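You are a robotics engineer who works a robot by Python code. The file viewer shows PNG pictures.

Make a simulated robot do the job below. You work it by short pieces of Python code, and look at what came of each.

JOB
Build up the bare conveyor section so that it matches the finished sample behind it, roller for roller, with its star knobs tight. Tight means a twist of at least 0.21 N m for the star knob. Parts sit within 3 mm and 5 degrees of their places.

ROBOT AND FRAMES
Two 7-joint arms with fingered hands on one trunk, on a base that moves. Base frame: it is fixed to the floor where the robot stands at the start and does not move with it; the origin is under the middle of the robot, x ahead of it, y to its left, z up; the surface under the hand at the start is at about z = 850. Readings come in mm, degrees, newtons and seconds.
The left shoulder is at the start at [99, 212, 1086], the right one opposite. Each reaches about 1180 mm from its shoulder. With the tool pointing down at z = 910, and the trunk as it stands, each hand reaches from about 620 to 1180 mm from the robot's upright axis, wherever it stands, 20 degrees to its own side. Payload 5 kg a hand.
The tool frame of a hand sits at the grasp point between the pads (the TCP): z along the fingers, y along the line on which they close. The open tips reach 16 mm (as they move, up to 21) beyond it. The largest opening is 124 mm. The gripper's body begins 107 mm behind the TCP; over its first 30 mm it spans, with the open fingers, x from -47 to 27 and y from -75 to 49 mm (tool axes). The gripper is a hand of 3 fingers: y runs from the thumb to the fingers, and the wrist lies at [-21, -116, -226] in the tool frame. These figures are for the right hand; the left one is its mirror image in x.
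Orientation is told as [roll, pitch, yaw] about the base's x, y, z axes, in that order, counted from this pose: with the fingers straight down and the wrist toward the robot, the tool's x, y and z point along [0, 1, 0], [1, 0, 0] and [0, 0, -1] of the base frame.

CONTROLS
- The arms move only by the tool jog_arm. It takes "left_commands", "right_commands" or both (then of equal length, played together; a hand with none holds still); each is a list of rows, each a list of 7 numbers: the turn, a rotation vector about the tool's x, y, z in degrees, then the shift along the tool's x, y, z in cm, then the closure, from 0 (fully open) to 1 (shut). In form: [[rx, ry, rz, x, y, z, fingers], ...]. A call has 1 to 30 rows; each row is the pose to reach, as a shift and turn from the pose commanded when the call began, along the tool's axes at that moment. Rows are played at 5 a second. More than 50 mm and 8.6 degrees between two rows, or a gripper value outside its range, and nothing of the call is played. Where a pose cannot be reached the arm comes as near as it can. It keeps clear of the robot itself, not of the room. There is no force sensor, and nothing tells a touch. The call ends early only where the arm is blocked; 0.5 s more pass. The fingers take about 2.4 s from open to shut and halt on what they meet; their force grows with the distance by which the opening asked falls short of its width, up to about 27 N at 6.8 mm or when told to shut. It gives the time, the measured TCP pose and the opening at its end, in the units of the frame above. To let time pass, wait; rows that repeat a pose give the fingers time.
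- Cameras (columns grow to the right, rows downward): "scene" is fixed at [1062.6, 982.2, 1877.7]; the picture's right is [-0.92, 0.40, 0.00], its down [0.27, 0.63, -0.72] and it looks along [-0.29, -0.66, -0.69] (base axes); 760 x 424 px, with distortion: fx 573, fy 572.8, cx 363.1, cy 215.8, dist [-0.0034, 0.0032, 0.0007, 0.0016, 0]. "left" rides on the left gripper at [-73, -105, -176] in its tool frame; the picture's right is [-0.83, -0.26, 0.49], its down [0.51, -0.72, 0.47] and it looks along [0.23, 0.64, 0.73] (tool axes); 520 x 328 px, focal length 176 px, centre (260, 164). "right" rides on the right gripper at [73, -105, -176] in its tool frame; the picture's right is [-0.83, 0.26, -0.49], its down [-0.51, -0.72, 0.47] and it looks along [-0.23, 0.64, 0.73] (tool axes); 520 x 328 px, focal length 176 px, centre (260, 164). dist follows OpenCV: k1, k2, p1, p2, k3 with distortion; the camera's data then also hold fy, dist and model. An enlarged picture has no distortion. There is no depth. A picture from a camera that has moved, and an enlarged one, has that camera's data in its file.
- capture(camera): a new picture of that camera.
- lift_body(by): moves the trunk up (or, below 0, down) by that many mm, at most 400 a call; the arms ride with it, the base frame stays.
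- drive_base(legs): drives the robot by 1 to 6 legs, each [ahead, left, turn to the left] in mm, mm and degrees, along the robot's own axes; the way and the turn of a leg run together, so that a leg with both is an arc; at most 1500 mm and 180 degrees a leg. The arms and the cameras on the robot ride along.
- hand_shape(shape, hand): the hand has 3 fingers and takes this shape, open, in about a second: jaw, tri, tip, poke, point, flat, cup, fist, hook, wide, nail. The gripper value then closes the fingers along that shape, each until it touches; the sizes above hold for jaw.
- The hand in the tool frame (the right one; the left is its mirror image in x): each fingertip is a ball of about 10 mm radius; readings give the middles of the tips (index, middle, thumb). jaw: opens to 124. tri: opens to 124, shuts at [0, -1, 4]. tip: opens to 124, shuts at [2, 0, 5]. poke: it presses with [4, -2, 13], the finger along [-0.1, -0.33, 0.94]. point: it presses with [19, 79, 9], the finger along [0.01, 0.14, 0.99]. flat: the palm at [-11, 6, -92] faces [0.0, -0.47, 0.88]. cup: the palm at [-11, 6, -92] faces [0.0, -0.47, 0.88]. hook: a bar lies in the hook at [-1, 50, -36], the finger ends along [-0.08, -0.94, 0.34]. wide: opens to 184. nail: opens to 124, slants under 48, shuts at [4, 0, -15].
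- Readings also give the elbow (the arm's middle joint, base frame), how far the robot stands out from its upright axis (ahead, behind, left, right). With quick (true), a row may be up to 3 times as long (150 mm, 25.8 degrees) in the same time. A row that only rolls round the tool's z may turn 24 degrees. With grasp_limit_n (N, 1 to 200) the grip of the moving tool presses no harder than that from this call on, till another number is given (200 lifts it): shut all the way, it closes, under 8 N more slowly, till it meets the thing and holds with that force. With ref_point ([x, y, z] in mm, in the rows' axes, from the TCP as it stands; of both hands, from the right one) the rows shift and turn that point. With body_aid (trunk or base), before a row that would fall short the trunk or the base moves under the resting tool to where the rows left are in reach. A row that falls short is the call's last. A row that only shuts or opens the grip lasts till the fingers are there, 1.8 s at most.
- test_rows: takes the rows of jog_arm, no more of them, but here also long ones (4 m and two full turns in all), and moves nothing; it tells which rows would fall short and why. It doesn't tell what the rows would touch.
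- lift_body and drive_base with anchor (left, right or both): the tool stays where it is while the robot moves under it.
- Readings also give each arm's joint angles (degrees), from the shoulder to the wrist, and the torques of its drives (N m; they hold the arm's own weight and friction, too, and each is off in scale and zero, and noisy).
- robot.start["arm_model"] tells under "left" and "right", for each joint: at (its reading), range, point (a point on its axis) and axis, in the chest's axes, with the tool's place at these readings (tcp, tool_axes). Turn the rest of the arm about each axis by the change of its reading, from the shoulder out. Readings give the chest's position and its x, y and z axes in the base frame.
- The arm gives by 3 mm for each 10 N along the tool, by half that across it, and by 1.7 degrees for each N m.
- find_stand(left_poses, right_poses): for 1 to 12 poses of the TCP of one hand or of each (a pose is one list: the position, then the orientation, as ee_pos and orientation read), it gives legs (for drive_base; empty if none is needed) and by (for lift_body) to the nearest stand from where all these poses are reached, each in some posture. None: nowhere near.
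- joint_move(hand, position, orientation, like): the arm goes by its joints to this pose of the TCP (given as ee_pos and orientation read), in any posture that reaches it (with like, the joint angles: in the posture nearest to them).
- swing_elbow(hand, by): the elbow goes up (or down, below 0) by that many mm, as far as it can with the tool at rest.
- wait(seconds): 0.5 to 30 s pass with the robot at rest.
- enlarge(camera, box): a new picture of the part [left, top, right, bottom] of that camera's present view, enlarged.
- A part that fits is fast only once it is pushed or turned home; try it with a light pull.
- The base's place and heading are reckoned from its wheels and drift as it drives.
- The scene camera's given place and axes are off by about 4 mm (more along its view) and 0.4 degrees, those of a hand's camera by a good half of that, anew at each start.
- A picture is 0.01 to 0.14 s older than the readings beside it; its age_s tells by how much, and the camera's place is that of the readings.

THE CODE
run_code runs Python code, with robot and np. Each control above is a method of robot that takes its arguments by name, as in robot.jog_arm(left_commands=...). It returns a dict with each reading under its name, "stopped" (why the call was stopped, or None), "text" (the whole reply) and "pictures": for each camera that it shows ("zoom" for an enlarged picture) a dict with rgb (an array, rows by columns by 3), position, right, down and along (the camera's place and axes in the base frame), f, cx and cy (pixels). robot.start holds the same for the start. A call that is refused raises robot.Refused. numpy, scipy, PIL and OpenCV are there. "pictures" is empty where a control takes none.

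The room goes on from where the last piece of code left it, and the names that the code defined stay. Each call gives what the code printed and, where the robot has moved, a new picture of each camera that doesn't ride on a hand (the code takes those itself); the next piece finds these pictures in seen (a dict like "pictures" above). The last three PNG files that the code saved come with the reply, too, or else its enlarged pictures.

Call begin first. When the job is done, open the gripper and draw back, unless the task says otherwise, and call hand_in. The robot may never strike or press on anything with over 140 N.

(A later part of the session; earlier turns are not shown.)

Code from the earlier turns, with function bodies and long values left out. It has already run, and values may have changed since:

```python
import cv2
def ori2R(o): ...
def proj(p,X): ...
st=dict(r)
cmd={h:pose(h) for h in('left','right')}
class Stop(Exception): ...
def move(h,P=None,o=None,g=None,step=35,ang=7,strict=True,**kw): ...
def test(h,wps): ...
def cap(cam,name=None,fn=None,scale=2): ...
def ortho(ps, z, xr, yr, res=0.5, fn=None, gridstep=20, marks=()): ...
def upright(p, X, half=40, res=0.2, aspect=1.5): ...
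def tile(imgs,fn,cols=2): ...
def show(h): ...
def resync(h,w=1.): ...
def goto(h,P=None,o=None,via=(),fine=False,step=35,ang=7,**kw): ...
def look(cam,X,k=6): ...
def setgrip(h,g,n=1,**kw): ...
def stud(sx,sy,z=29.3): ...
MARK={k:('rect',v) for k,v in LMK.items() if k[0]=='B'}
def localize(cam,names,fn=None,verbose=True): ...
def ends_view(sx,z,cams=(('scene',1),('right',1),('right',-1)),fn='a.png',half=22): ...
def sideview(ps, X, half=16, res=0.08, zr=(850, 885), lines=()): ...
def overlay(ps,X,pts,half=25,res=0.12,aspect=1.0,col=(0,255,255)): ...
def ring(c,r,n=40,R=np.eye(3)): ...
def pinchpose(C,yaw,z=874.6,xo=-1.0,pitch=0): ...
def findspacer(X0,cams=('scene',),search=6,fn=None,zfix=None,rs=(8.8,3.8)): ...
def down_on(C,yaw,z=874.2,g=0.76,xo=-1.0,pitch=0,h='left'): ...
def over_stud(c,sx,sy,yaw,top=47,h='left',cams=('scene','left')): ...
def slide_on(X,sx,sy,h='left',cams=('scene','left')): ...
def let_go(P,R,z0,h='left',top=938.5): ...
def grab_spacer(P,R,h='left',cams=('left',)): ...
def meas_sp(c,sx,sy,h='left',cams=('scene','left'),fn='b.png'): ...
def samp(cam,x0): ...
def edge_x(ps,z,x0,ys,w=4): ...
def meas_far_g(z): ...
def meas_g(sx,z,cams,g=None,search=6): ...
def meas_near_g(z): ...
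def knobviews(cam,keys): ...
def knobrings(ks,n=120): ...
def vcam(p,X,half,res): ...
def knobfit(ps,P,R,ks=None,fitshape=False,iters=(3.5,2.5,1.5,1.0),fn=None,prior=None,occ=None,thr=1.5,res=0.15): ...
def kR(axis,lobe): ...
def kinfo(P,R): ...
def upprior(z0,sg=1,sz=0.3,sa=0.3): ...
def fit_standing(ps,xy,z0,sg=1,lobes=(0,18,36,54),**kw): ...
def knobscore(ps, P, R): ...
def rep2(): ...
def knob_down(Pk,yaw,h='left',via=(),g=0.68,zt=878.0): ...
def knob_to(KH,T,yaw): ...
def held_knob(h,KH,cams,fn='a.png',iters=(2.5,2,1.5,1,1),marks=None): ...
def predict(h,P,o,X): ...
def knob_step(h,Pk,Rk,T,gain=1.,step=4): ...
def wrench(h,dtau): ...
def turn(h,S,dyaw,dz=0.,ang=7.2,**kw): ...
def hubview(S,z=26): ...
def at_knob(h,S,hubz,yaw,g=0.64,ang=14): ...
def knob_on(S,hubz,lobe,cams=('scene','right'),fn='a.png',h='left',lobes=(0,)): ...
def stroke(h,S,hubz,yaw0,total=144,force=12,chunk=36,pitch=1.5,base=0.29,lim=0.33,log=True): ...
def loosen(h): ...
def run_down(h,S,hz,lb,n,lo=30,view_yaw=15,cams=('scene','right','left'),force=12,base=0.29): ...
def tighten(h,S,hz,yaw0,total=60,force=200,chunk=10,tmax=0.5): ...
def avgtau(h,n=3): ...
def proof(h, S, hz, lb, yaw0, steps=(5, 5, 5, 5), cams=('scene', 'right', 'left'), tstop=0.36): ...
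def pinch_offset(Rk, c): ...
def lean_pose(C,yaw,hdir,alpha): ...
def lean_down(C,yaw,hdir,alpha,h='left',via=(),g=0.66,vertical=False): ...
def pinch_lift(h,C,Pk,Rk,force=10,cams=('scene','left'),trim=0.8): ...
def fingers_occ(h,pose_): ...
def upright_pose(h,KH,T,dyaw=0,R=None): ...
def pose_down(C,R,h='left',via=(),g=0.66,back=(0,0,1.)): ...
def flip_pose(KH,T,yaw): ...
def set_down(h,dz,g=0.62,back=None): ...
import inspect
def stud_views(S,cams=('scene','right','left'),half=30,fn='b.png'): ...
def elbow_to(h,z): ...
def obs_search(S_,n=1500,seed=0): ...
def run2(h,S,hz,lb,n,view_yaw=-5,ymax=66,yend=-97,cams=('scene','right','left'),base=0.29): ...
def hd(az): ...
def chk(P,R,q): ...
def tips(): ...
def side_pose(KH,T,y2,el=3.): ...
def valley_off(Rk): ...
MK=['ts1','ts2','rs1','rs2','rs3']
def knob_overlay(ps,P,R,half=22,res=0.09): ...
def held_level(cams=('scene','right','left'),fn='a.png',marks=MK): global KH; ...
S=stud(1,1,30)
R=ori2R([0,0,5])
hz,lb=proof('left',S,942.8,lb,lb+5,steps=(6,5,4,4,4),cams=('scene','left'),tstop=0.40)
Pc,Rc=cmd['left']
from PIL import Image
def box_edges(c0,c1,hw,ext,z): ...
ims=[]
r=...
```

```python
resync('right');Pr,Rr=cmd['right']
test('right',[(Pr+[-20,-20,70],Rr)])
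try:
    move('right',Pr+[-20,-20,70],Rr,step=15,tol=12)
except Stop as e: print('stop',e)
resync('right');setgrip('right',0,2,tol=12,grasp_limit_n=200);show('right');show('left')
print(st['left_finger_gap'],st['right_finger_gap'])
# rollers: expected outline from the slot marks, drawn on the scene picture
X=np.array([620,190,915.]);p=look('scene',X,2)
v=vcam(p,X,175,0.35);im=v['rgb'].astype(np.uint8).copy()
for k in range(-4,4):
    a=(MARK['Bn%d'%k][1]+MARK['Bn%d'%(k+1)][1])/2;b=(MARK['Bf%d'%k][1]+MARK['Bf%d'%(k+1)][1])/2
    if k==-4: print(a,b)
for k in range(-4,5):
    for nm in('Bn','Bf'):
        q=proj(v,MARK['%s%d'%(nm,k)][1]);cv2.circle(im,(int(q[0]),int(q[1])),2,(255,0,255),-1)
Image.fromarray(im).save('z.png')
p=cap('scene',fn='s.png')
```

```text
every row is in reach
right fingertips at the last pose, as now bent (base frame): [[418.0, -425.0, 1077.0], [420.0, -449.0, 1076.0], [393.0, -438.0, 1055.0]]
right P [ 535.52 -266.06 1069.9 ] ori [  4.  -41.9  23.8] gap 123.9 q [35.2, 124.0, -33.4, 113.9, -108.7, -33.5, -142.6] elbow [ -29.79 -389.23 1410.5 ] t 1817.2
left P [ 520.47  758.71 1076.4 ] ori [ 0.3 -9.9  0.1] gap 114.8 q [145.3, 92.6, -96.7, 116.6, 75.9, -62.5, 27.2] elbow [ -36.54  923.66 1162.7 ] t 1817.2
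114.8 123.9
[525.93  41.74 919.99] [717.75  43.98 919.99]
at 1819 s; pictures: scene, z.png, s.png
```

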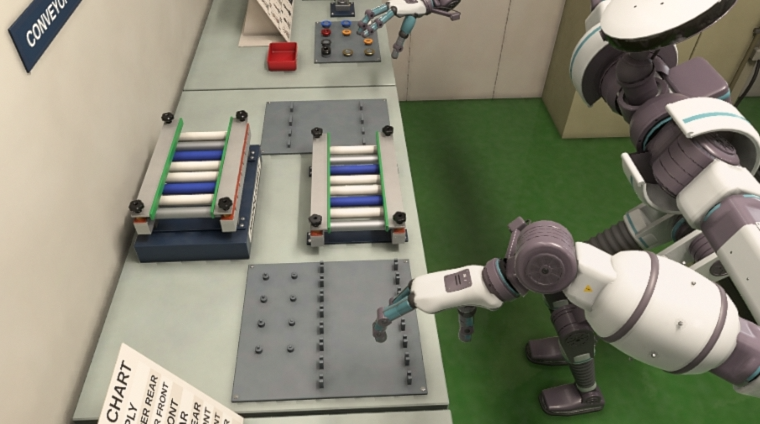

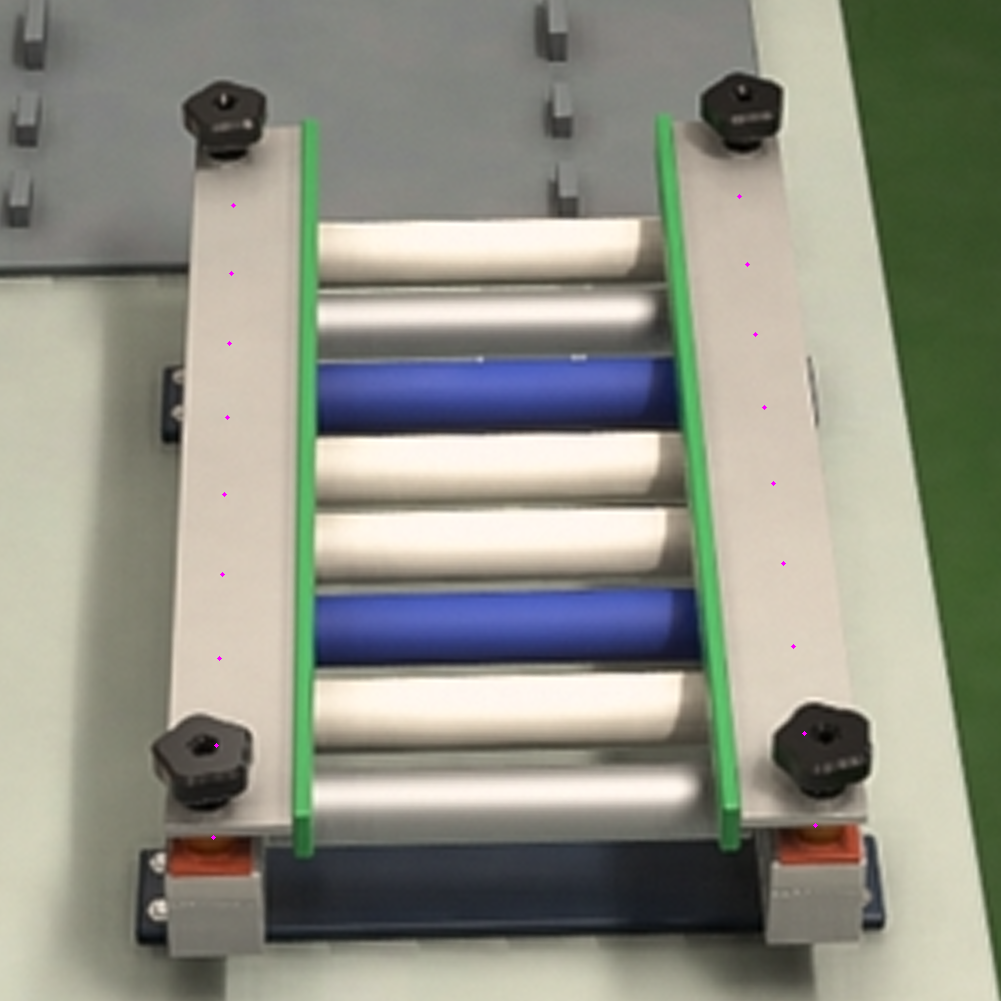

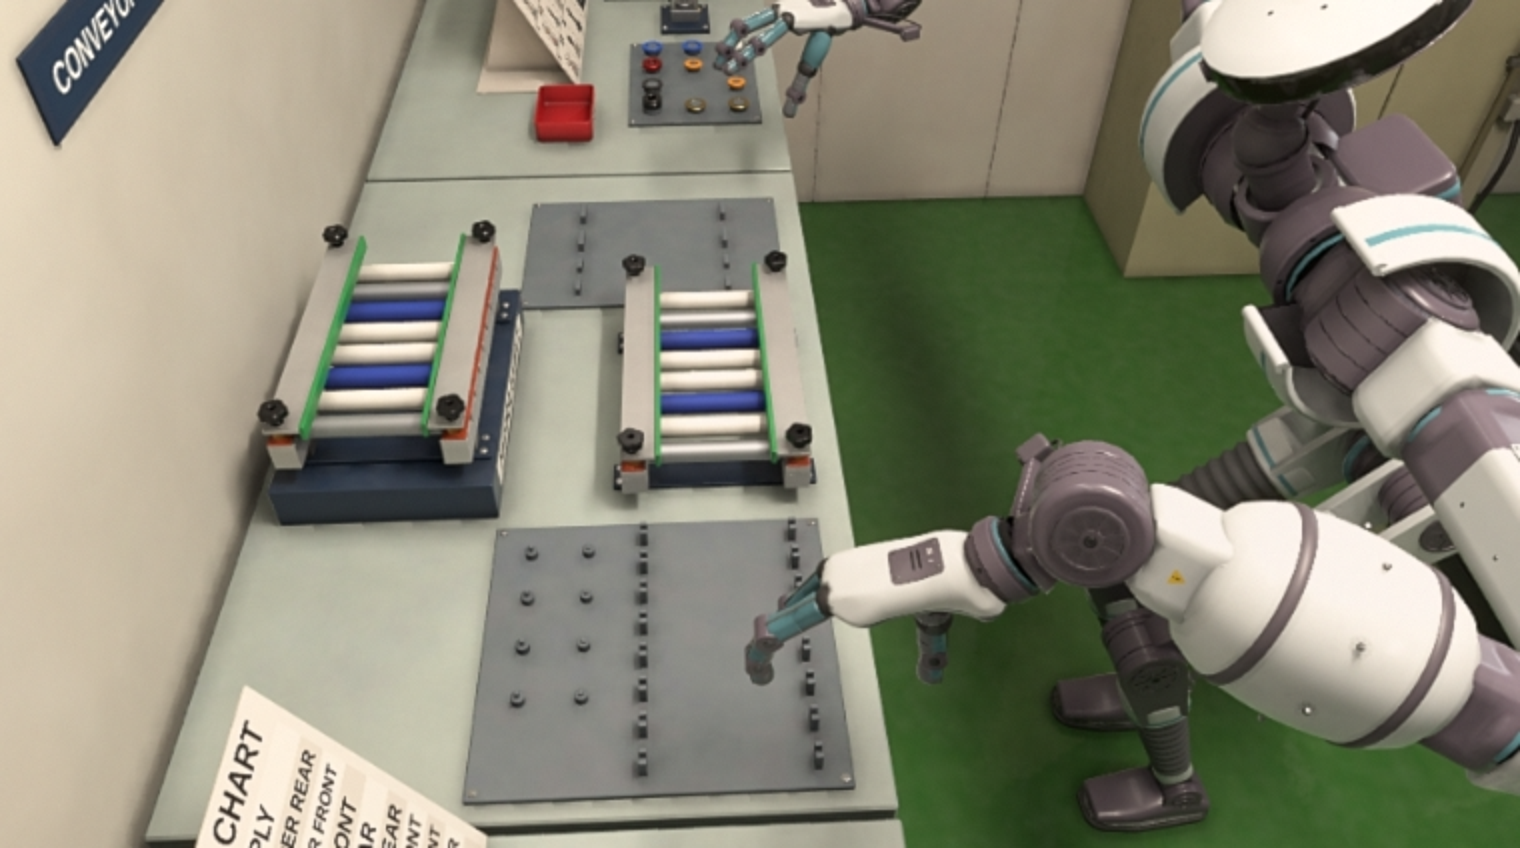

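Request:
hand_in()

```text
Handed in.
```

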